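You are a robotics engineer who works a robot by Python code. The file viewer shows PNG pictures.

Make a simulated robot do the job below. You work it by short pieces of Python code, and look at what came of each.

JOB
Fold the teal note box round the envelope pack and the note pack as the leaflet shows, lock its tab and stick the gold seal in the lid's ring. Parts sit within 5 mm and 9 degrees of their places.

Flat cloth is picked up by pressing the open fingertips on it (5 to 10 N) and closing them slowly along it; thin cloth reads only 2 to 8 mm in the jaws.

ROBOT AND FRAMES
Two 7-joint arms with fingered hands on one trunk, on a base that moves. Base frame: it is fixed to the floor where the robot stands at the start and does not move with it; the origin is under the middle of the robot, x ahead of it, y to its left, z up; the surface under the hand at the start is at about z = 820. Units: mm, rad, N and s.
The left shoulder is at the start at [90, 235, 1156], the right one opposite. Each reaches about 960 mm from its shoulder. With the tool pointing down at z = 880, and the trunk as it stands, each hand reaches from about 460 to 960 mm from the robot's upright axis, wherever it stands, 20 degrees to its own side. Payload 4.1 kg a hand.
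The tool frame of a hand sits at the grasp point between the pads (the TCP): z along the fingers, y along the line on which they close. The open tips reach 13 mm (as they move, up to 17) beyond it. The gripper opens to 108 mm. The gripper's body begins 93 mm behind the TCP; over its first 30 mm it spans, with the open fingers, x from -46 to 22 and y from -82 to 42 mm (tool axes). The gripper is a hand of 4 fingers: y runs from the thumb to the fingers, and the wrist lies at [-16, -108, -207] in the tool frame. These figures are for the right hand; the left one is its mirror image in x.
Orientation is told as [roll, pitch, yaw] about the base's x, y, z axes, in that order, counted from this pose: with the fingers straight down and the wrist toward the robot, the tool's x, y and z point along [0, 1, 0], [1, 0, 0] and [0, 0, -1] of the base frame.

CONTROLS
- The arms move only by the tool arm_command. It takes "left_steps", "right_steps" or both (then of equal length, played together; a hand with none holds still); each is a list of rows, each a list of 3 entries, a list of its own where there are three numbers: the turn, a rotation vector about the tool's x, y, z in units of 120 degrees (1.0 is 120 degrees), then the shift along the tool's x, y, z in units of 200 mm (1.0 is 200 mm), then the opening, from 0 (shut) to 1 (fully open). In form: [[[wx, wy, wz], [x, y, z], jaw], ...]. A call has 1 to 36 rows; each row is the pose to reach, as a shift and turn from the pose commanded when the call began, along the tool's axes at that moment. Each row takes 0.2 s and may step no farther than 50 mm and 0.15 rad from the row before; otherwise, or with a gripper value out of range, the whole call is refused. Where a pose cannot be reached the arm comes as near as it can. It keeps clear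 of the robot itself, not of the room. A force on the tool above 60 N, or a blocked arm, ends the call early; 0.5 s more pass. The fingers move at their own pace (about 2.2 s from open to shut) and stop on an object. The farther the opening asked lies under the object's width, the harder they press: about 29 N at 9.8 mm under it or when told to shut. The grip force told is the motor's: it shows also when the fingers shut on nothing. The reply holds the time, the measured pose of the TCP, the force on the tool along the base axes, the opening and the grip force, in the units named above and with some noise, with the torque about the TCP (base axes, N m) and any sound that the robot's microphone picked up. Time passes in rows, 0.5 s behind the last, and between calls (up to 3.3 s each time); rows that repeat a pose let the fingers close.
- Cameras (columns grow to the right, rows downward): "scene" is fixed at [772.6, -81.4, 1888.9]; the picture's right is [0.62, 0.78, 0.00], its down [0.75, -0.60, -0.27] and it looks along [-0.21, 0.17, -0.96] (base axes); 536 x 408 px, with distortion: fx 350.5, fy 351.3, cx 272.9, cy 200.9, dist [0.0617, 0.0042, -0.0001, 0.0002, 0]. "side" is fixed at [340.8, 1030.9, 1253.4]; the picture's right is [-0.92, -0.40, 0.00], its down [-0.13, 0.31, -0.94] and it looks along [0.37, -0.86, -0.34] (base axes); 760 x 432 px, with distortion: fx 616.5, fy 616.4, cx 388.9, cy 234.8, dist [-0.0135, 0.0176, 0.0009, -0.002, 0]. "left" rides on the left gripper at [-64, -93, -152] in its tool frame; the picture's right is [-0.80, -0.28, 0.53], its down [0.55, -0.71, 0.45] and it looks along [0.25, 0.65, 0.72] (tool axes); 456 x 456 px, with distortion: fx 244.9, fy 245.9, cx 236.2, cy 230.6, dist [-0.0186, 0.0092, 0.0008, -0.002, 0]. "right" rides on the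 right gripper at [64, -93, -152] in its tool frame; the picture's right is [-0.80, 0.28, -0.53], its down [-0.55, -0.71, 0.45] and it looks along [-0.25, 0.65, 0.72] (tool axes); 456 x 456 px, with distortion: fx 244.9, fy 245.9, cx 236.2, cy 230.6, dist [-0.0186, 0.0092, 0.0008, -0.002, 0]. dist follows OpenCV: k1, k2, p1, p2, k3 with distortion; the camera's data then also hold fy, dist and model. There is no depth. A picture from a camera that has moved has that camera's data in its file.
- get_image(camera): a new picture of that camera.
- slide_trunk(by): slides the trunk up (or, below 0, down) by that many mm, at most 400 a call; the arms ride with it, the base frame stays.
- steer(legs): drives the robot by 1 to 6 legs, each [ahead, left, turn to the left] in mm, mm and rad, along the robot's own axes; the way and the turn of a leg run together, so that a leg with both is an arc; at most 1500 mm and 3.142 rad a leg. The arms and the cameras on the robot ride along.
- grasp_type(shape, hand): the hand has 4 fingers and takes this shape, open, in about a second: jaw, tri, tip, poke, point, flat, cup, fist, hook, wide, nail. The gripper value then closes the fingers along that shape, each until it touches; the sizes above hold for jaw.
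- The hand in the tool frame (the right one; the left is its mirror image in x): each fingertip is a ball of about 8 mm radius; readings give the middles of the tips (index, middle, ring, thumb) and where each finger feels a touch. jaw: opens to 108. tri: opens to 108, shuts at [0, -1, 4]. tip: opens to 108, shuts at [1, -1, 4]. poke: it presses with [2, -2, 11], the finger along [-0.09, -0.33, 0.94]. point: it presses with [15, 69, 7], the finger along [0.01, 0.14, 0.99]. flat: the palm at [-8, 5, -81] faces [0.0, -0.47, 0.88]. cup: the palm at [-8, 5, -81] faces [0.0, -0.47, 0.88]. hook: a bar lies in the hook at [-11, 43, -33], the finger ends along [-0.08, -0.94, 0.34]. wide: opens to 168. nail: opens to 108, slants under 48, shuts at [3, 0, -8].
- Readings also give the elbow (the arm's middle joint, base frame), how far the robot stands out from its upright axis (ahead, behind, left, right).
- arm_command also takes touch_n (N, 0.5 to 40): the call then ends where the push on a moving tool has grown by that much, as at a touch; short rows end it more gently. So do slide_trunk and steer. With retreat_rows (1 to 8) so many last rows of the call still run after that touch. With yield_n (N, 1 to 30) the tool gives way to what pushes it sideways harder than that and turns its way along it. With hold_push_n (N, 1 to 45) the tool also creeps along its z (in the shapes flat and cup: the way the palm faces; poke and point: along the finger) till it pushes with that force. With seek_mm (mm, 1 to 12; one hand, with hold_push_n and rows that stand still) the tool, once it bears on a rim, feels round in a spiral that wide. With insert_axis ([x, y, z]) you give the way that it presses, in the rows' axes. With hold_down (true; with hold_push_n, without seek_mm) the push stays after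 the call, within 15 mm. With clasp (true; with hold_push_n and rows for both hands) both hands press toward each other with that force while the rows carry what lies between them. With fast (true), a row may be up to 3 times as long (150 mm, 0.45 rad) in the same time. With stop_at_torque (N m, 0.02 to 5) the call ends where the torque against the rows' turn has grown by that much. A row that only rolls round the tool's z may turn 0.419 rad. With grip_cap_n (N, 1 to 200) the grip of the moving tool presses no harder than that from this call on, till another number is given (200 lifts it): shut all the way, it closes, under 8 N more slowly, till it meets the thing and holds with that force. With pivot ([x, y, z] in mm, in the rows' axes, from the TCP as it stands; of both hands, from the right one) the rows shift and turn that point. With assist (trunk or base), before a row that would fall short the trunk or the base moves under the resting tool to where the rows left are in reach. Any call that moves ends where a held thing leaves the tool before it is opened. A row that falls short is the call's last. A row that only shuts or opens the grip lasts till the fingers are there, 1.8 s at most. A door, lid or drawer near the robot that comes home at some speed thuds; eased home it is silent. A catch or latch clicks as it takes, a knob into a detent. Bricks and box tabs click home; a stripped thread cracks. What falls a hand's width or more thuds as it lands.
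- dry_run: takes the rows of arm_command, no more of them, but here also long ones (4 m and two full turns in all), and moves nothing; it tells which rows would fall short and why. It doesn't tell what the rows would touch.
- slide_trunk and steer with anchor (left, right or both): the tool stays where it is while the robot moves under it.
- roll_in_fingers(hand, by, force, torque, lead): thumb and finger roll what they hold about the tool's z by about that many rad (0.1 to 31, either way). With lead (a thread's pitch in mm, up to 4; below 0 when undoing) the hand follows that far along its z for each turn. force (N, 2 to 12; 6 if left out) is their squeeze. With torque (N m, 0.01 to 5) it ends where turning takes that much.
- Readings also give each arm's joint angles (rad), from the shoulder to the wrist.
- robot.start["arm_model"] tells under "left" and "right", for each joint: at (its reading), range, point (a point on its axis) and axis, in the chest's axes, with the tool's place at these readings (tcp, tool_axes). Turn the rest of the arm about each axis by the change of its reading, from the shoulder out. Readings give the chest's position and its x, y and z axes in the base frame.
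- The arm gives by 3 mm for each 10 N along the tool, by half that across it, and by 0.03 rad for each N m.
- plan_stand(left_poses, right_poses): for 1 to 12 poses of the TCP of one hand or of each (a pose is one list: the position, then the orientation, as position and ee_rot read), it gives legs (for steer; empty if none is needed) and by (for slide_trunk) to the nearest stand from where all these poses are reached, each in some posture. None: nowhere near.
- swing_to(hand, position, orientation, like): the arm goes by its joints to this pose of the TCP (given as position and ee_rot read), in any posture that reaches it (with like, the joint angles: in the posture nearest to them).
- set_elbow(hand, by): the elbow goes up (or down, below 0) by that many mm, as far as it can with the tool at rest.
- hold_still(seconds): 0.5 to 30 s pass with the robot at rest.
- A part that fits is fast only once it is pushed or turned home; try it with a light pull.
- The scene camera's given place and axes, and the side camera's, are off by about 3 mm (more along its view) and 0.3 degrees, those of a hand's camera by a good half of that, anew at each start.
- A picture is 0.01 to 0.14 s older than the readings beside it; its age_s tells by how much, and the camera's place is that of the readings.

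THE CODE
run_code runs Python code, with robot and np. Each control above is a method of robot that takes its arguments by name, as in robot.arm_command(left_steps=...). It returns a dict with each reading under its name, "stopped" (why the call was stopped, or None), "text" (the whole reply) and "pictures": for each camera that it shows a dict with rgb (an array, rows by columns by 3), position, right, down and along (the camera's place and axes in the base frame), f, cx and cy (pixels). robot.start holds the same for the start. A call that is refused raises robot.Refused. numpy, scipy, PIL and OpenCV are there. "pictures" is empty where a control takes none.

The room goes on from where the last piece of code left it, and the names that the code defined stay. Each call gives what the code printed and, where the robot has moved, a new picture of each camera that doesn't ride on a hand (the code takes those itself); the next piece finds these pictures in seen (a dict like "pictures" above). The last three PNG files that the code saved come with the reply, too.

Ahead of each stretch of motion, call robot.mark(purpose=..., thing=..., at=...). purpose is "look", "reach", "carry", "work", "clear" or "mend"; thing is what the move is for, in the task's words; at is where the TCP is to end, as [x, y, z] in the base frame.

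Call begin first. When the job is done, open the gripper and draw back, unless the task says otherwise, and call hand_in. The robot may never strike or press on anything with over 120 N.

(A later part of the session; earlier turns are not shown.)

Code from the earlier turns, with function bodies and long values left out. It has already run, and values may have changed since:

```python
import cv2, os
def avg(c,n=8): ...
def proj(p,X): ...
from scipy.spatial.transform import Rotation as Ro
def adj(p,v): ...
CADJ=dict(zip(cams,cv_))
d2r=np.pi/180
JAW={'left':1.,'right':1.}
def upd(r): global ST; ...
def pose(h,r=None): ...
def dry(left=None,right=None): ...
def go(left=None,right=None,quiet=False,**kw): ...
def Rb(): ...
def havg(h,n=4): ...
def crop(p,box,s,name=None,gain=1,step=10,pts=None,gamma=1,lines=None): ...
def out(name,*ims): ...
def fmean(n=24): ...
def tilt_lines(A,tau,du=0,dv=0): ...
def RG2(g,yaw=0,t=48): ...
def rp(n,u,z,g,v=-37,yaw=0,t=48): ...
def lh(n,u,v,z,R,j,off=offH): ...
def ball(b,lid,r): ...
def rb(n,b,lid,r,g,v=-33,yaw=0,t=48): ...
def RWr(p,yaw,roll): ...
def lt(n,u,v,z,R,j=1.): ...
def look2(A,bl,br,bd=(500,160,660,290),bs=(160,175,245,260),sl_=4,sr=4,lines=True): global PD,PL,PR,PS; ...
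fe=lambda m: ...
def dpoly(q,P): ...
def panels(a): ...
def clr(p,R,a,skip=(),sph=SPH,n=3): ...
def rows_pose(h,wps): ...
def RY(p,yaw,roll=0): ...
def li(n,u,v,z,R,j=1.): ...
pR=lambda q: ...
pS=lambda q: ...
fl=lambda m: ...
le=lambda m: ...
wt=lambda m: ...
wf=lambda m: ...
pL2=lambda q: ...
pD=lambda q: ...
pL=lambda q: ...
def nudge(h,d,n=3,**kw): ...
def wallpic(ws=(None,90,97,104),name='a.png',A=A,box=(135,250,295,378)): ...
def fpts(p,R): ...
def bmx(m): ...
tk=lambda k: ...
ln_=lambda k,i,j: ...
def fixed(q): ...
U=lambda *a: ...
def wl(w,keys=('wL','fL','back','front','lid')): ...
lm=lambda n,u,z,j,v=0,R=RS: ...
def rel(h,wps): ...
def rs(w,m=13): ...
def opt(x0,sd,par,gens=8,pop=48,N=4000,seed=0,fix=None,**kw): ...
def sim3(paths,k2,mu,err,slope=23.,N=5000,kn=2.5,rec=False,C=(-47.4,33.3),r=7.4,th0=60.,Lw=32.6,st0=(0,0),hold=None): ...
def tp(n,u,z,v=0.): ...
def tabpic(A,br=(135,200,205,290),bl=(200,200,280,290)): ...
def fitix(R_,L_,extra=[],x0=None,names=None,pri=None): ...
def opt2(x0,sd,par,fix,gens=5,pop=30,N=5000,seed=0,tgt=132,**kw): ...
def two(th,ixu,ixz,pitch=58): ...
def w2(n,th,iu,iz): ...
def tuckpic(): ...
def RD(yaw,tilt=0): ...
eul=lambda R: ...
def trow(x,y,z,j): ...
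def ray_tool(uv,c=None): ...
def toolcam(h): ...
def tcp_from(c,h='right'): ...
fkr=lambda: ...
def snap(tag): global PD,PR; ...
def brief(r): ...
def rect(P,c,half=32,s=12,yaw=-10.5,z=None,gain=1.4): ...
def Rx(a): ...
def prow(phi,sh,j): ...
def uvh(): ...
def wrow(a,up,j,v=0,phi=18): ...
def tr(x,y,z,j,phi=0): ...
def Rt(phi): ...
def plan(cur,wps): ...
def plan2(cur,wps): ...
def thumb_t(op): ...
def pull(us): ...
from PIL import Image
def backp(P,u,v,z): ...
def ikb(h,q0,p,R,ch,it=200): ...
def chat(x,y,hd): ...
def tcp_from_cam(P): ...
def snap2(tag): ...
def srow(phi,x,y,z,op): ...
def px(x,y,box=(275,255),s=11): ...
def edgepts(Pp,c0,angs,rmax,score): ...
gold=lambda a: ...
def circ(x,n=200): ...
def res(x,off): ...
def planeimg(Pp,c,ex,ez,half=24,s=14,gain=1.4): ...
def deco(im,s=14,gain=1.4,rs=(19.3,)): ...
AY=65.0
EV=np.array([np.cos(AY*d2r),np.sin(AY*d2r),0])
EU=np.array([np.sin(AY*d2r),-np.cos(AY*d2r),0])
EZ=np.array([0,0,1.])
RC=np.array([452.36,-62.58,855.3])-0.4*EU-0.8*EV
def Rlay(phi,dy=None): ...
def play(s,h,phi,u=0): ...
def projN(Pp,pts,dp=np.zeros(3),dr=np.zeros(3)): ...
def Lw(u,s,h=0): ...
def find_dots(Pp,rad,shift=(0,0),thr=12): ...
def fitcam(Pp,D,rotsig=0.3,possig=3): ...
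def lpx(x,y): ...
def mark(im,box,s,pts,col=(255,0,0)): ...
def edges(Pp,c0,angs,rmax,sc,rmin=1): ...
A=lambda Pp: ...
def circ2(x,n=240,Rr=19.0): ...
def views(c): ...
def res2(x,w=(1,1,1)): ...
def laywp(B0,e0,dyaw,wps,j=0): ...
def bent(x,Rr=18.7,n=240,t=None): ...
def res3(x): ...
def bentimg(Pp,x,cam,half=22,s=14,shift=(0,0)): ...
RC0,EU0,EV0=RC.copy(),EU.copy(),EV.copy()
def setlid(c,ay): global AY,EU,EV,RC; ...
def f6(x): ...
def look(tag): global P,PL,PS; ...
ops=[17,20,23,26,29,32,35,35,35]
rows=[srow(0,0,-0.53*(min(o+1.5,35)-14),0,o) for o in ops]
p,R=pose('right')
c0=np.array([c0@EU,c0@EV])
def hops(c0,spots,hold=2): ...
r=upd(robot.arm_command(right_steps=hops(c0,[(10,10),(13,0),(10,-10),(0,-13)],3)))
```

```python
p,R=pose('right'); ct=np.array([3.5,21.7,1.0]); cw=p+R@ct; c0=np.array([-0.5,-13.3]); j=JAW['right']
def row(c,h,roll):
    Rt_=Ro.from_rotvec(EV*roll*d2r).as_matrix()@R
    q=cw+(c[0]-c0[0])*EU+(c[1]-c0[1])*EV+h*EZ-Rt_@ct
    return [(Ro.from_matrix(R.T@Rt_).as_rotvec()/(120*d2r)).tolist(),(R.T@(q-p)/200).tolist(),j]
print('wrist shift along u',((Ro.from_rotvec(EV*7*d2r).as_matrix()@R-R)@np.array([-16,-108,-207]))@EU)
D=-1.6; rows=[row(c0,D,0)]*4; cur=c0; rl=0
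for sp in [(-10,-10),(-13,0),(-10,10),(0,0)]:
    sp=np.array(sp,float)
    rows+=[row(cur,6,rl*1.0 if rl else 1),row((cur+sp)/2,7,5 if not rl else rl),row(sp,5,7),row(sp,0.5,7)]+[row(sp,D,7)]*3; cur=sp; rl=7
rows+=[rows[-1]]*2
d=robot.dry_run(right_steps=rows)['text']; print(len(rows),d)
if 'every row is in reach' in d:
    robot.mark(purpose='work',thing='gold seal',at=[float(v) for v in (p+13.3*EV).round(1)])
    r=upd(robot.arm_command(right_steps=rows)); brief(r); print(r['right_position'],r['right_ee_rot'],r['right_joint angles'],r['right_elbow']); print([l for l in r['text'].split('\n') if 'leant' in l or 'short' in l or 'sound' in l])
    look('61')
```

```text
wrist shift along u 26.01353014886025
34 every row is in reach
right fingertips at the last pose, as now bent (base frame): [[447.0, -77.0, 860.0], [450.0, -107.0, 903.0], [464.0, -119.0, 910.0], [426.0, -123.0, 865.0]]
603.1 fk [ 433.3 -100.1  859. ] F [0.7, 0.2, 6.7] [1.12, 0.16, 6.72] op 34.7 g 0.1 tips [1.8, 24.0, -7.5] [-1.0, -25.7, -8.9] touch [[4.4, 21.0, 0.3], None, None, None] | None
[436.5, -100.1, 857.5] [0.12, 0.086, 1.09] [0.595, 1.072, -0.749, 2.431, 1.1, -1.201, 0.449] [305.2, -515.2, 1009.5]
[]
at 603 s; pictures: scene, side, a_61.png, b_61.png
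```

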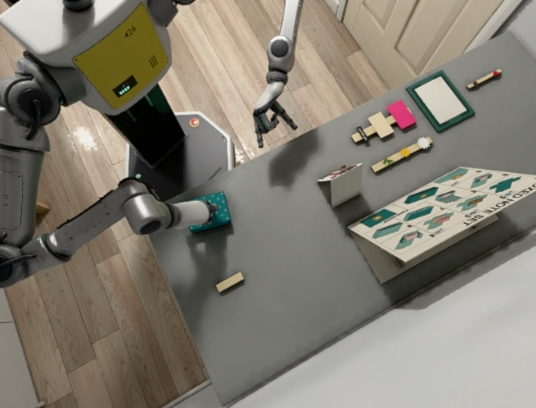

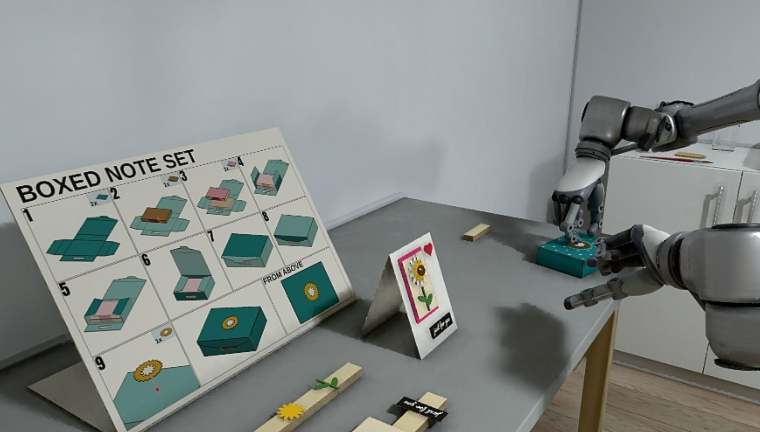

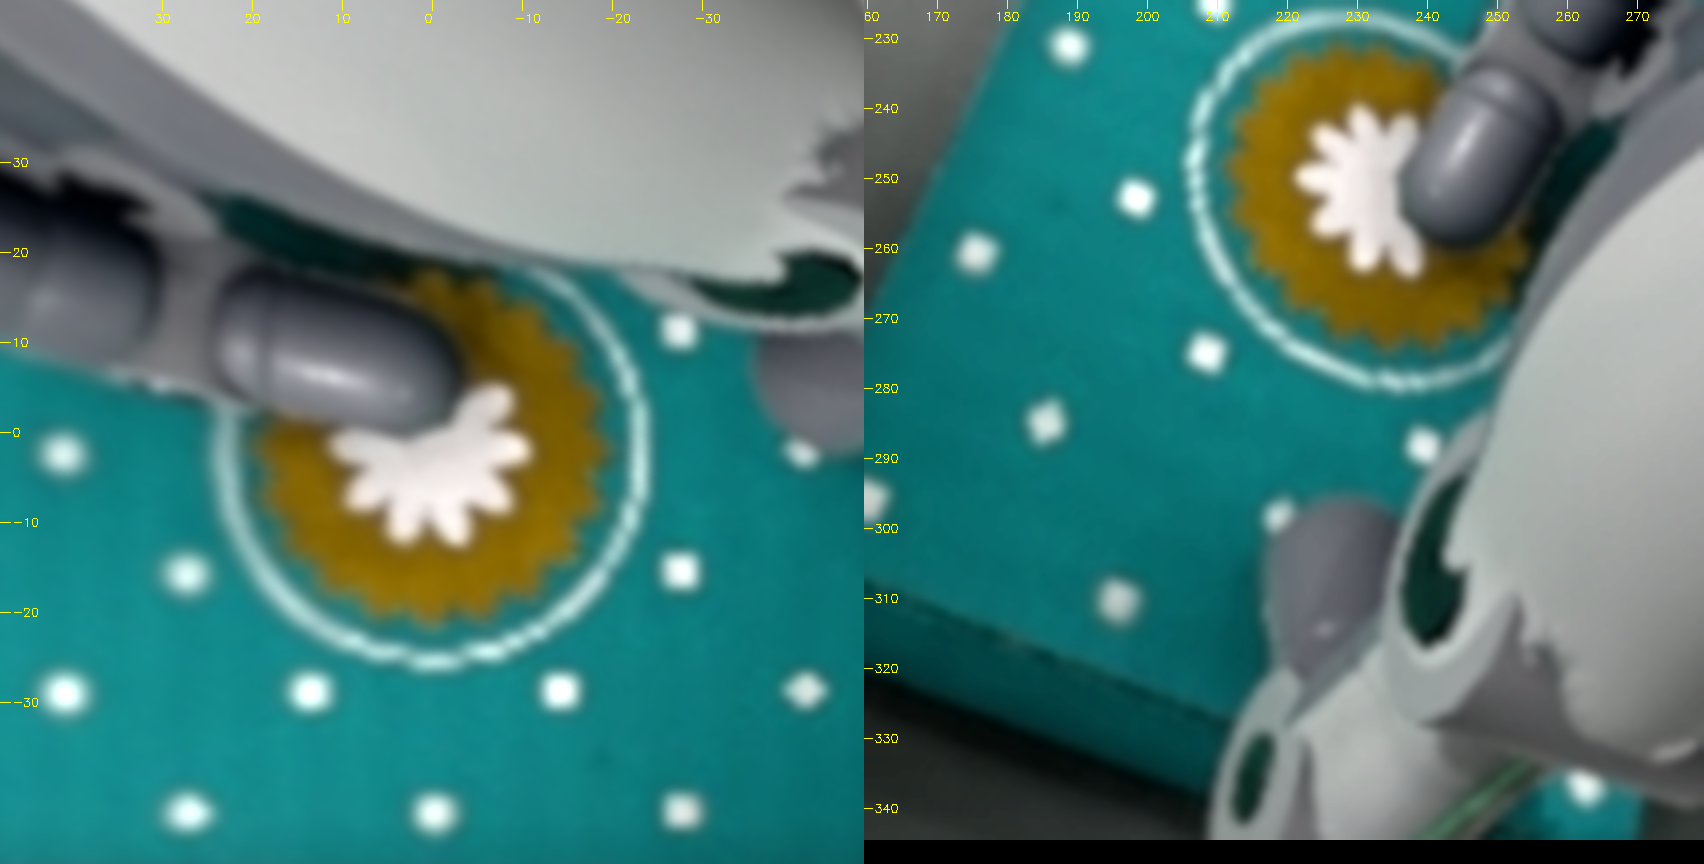

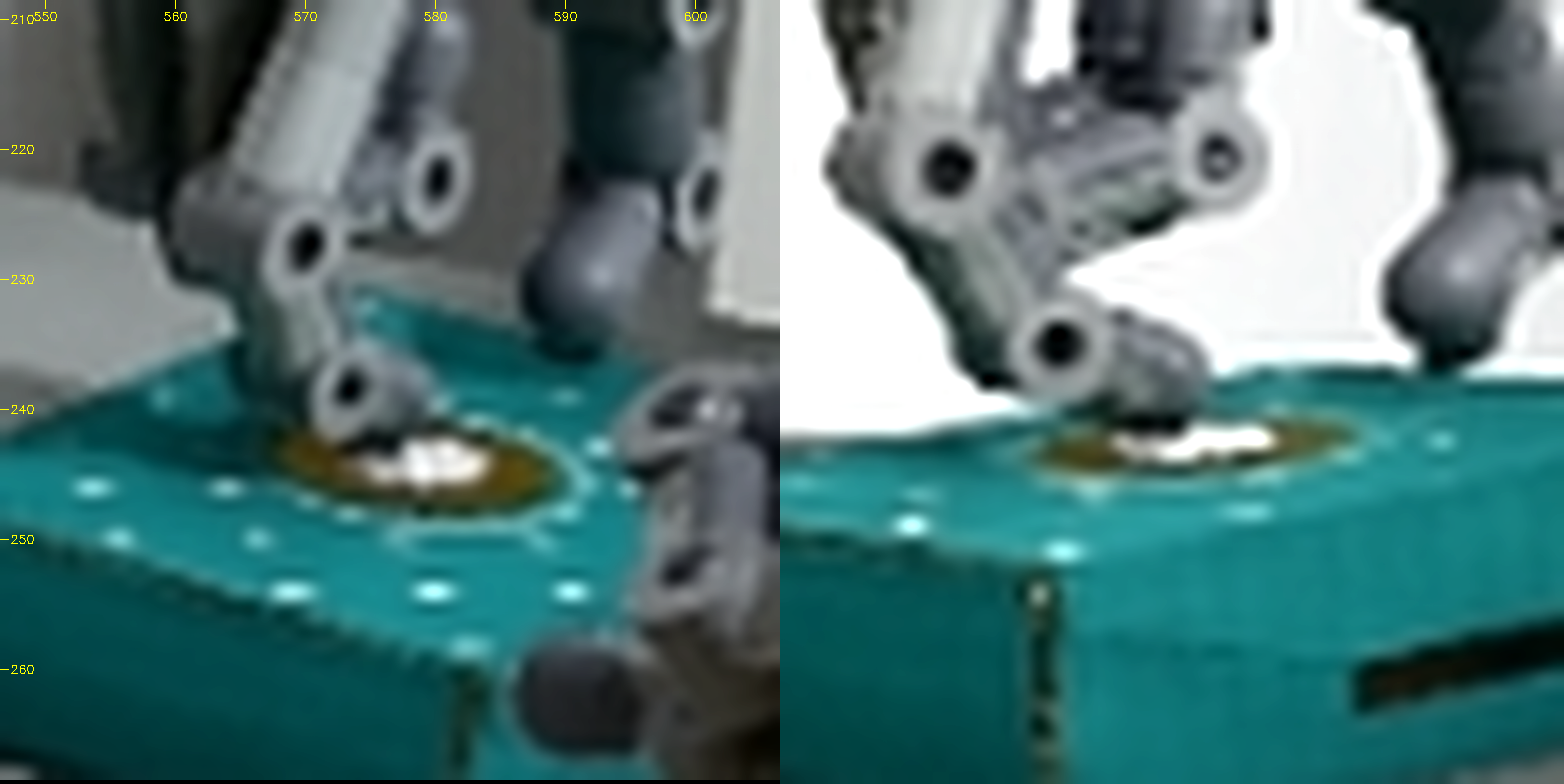

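```python
PLn=havg('left',20)
old=dict(PLn); a=np.array(Image.open('l3.png').convert('RGB')).astype(np.float32)/1.2
old['rgb']=cv2.resize(a,(456,456),interpolation=cv2.INTER_AREA)
def front(Pp,c,ay,uo=-48.5,gain=2.2):
    ev=np.array([np.cos(ay*d2r),np.sin(ay*d2r),0]); eu=np.array([np.sin(ay*d2r),-np.cos(ay*d2r),0])
    im=planeimg(Pp,np.array(c)+uo*eu+[0,0,-15],-ev,-EZ,half=70,s=11); n=im.shape[0]//2
    return np.clip(im[n-250:n+290]*gain,0,255).astype(np.uint8)
Image.fromarray(np.vstack([front(old,RC0,65.0),front(PLn,RC-1.5*EU,67.2)])).save('r.png')
```

```text
at 603 s; pictures: r.png
```

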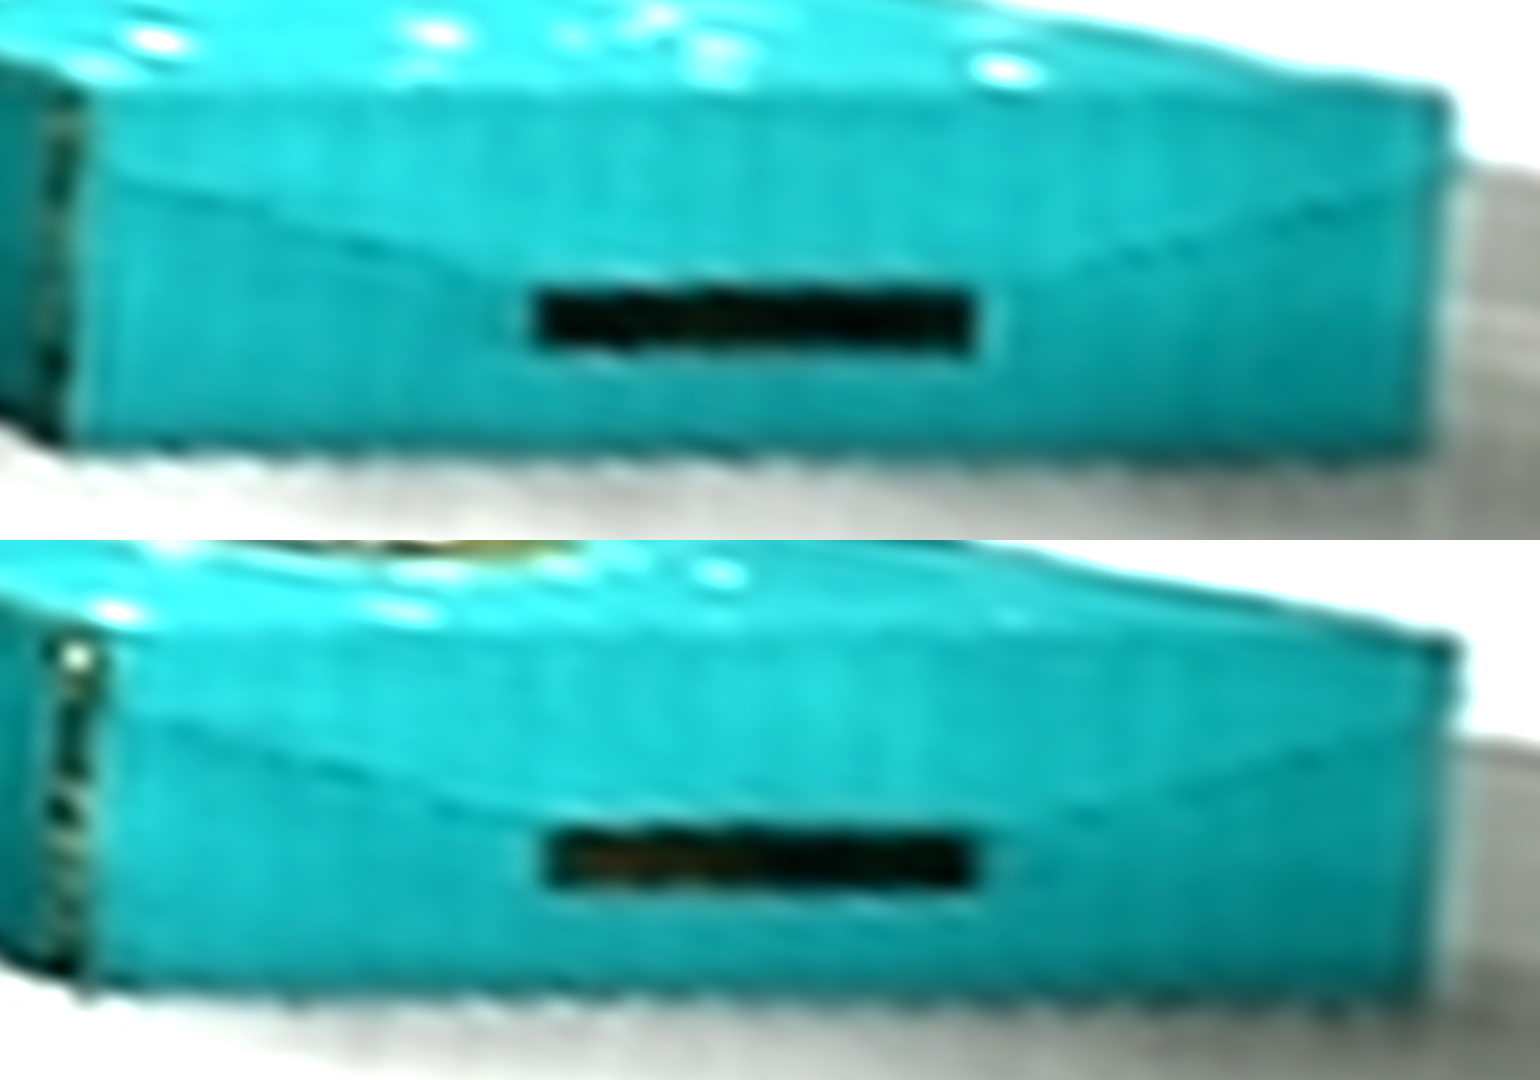

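```python
p,R=pose('right'); tg=np.array([505,-190,975.])
wp=[(3,p+[0,0,22],R,JAW['right']),(3,p+[14,-14,65],RD(62,-1),0.65),(6,tg,RD(62,6),1.0)]
dry(right=wp)
robot.mark(purpose='clear',thing='gold seal',at=[505,-190,975])
r=go(right=wp,quiet=True,grip_cap_n=200); brief(r); print(r['right_position'],r['right_elbow'],r['left_opening']); print([l for l in r['text'].split('\n') if 'leant' in l or 'short' in l or 'sound' in l])
Pc=adj(avg('scene',12),CADJ['scene']); PS=adj(avg('side',12),CADJ['side']); P=havg('right',12); PL=havg('left',12)
out('f1.png',rect(Pc,RC,half=70,s=6,yaw=AY-90,gain=1.2),rect(P,RC,half=70,s=6,yaw=AY-90,gain=1.2))
u,v=proj(PL,RC); u,v=int(u),int(v)
out('f2.png',crop(PS,(525,215,625,290),9,None,1.3,10),np.rot90(crop(PL,(u-25,v-50,u+45,v+45),9,None,1.3,0),-1))
```

```text
{'right_steps': (12, array([24.  ,  0.06]))}
every row is in reach
right fingertips at the last pose, as now bent (base frame): [[514.0, -169.0, 981.0], [509.0, -203.0, 1021.0], [522.0, -215.0, 1030.0], [493.0, -214.0, 977.0]]
606.0 fk [ 500.9 -190.1  974.5] F [-0.3, -0.5, -0.3] None op 91.2 g 0.0 tips [-0.5, 53.8, 3.6] [-6.1, -53.2, 2.7] touch None | None
[505.8, -190.2, 971.7] [250.4, -582.3, 1112.2] 105.7
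[]
at 608 s; pictures: scene, side, f1.png, f2.png
```

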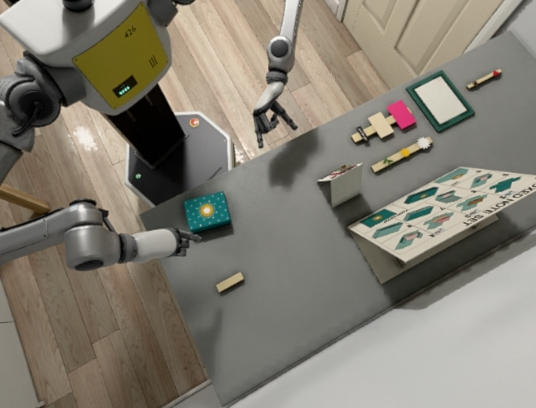

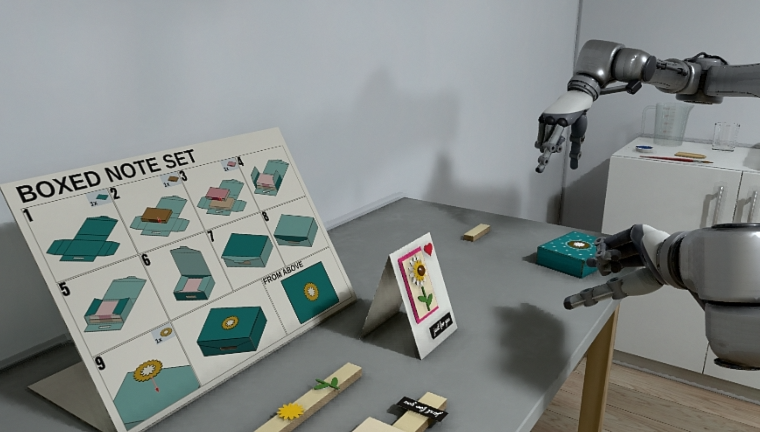

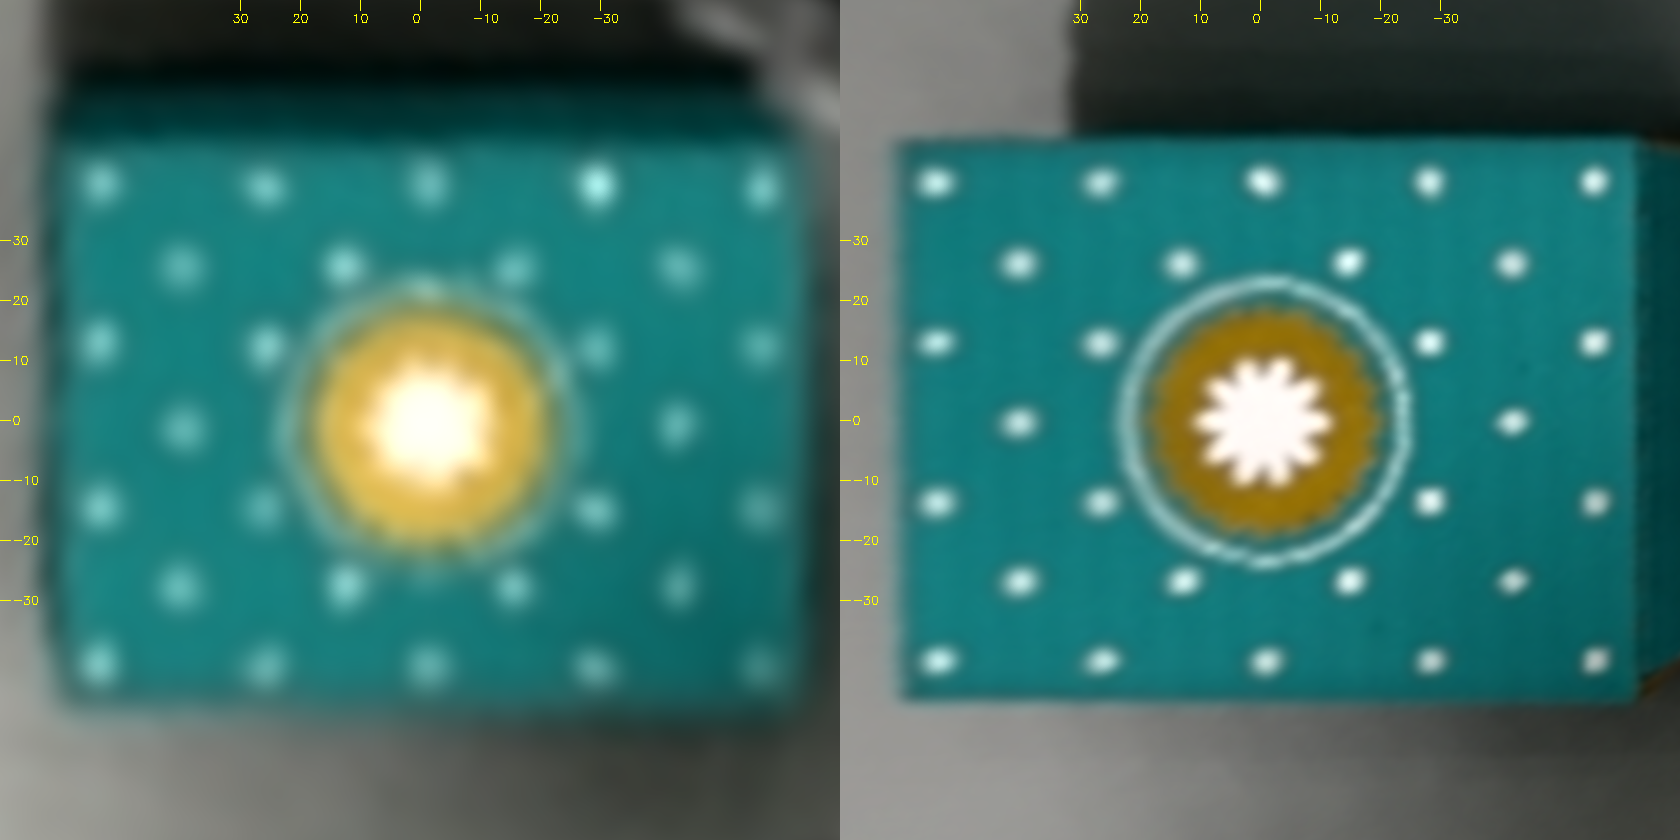

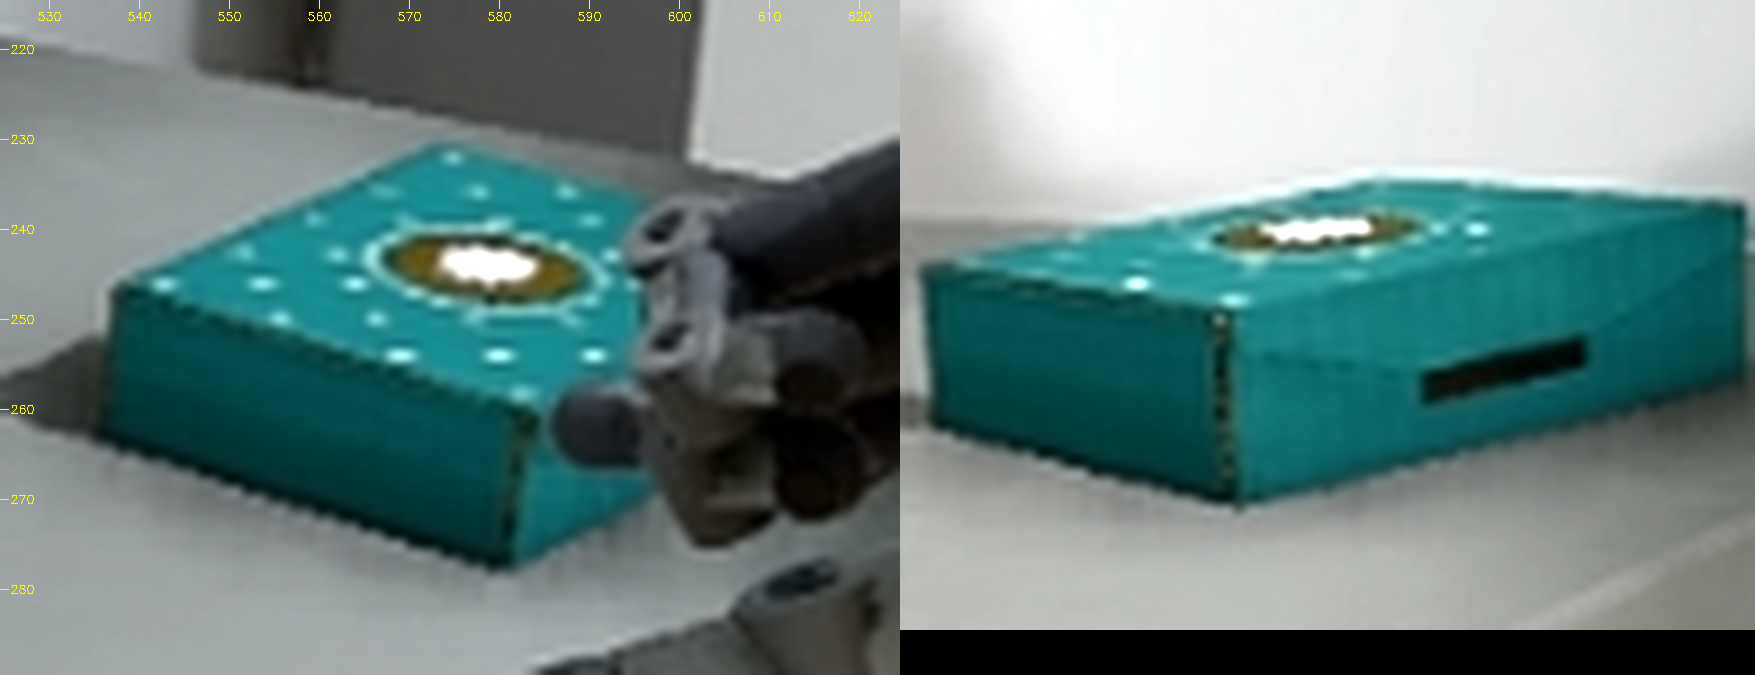

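```python
Pst=adj(dict(robot.start['pictures']['scene']),CADJ['scene'])
c=np.r_[RC[:2],821.5]
out('g1.png',rect(Pst,c,half=130,s=3,yaw=-10,gain=1.2),rect(Pc,np.r_[RC[:2],855.3],half=130,s=3,yaw=-10,gain=1.2))
out('g2.png',crop(P,(0,0,456,456),2,None,1.3,0))
st=np.array(robot.start['pictures']['scene']['rgb']); out('g3.png',cv2.resize(st,None,fx=1.5,fy=1.5),cv2.resize(Pc['rgb'].astype(np.uint8),None,fx=1.5,fy=1.5))
print(RC,AY-90)
```

```text
[443.35 -75.15 855.3 ] -23.0
at 608 s; pictures: g1.png, g2.png, g3.png
```

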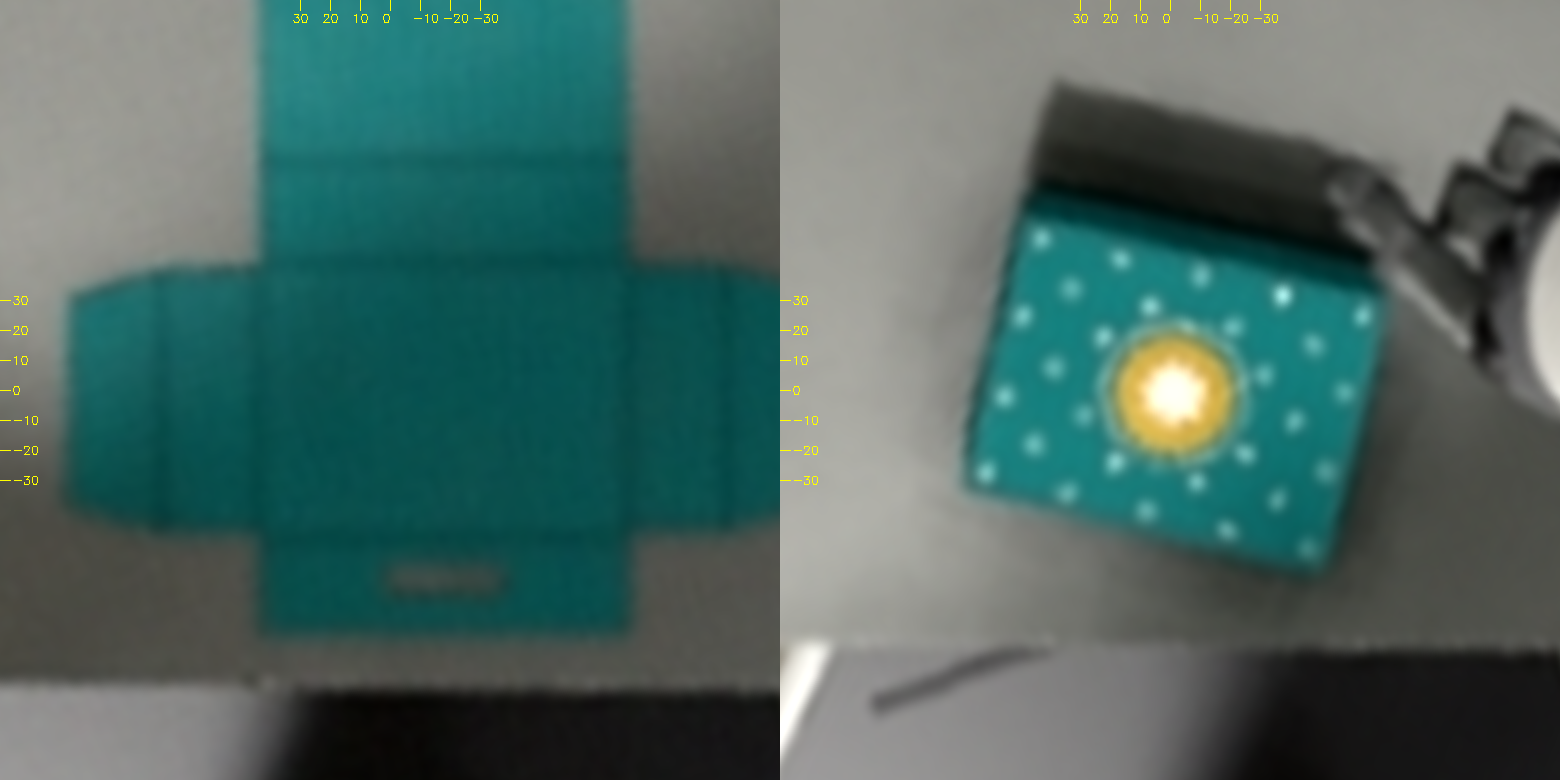

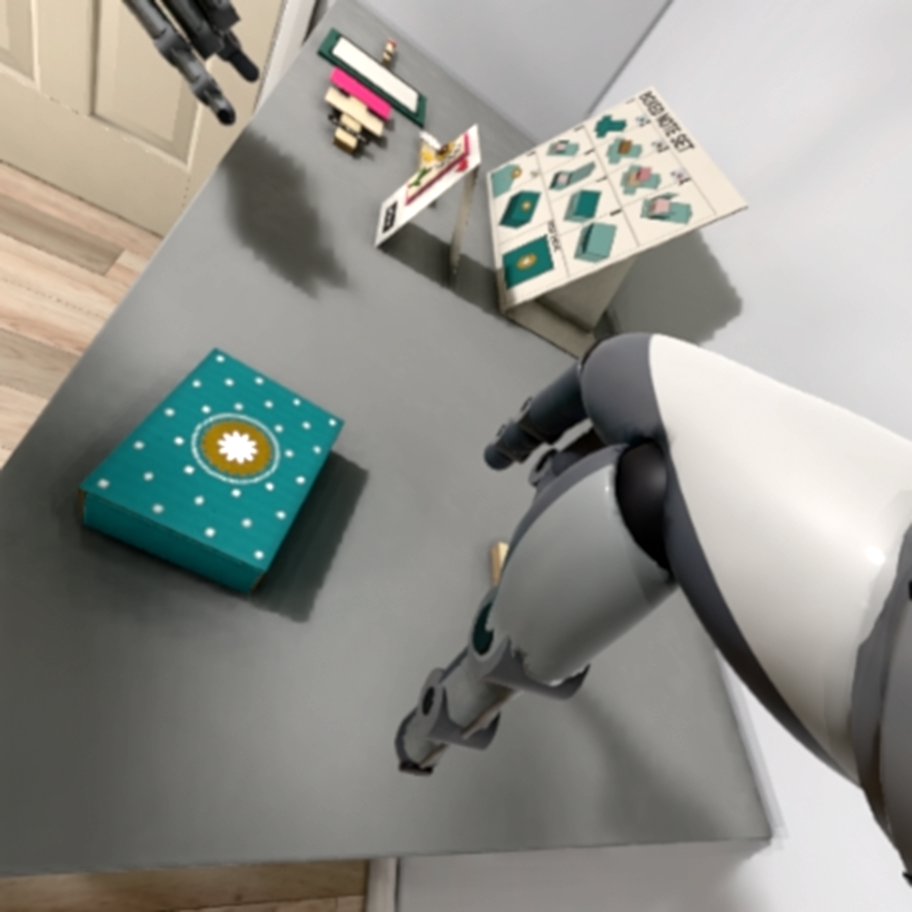

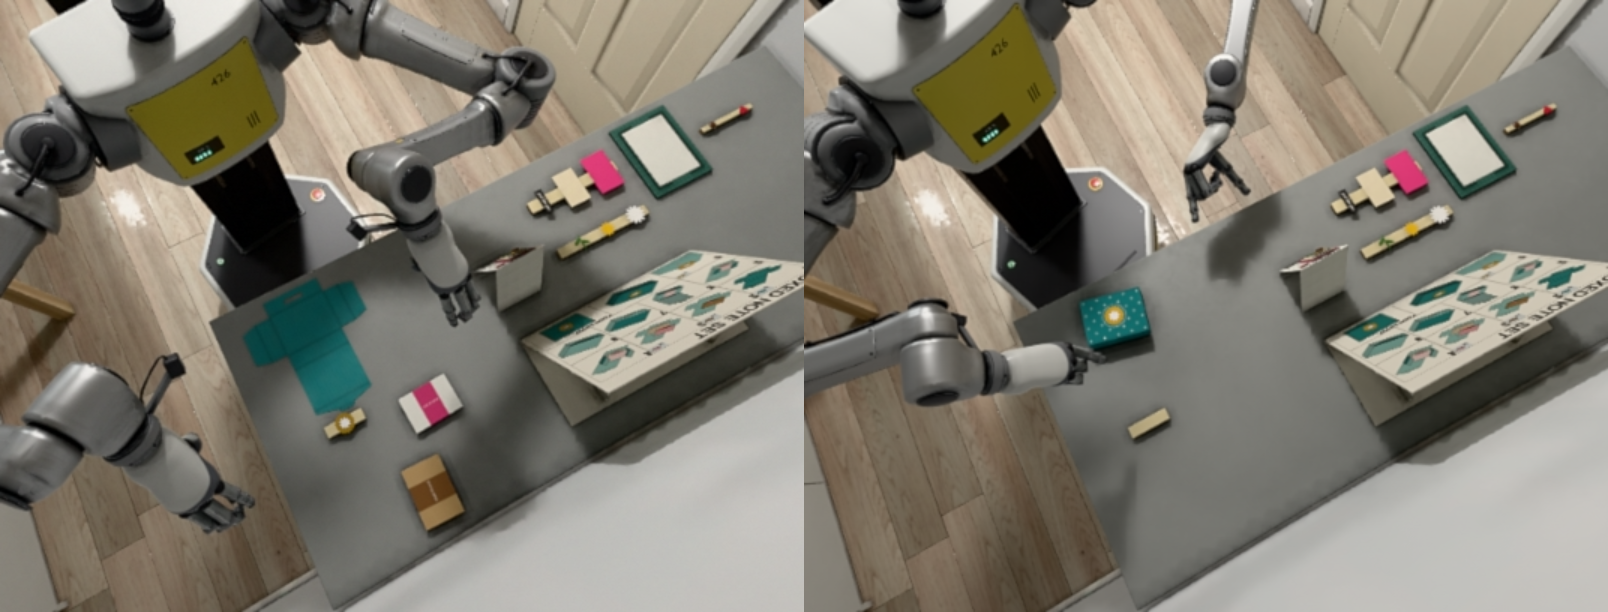

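Request:
hand_in()

```text
Handed in.
```

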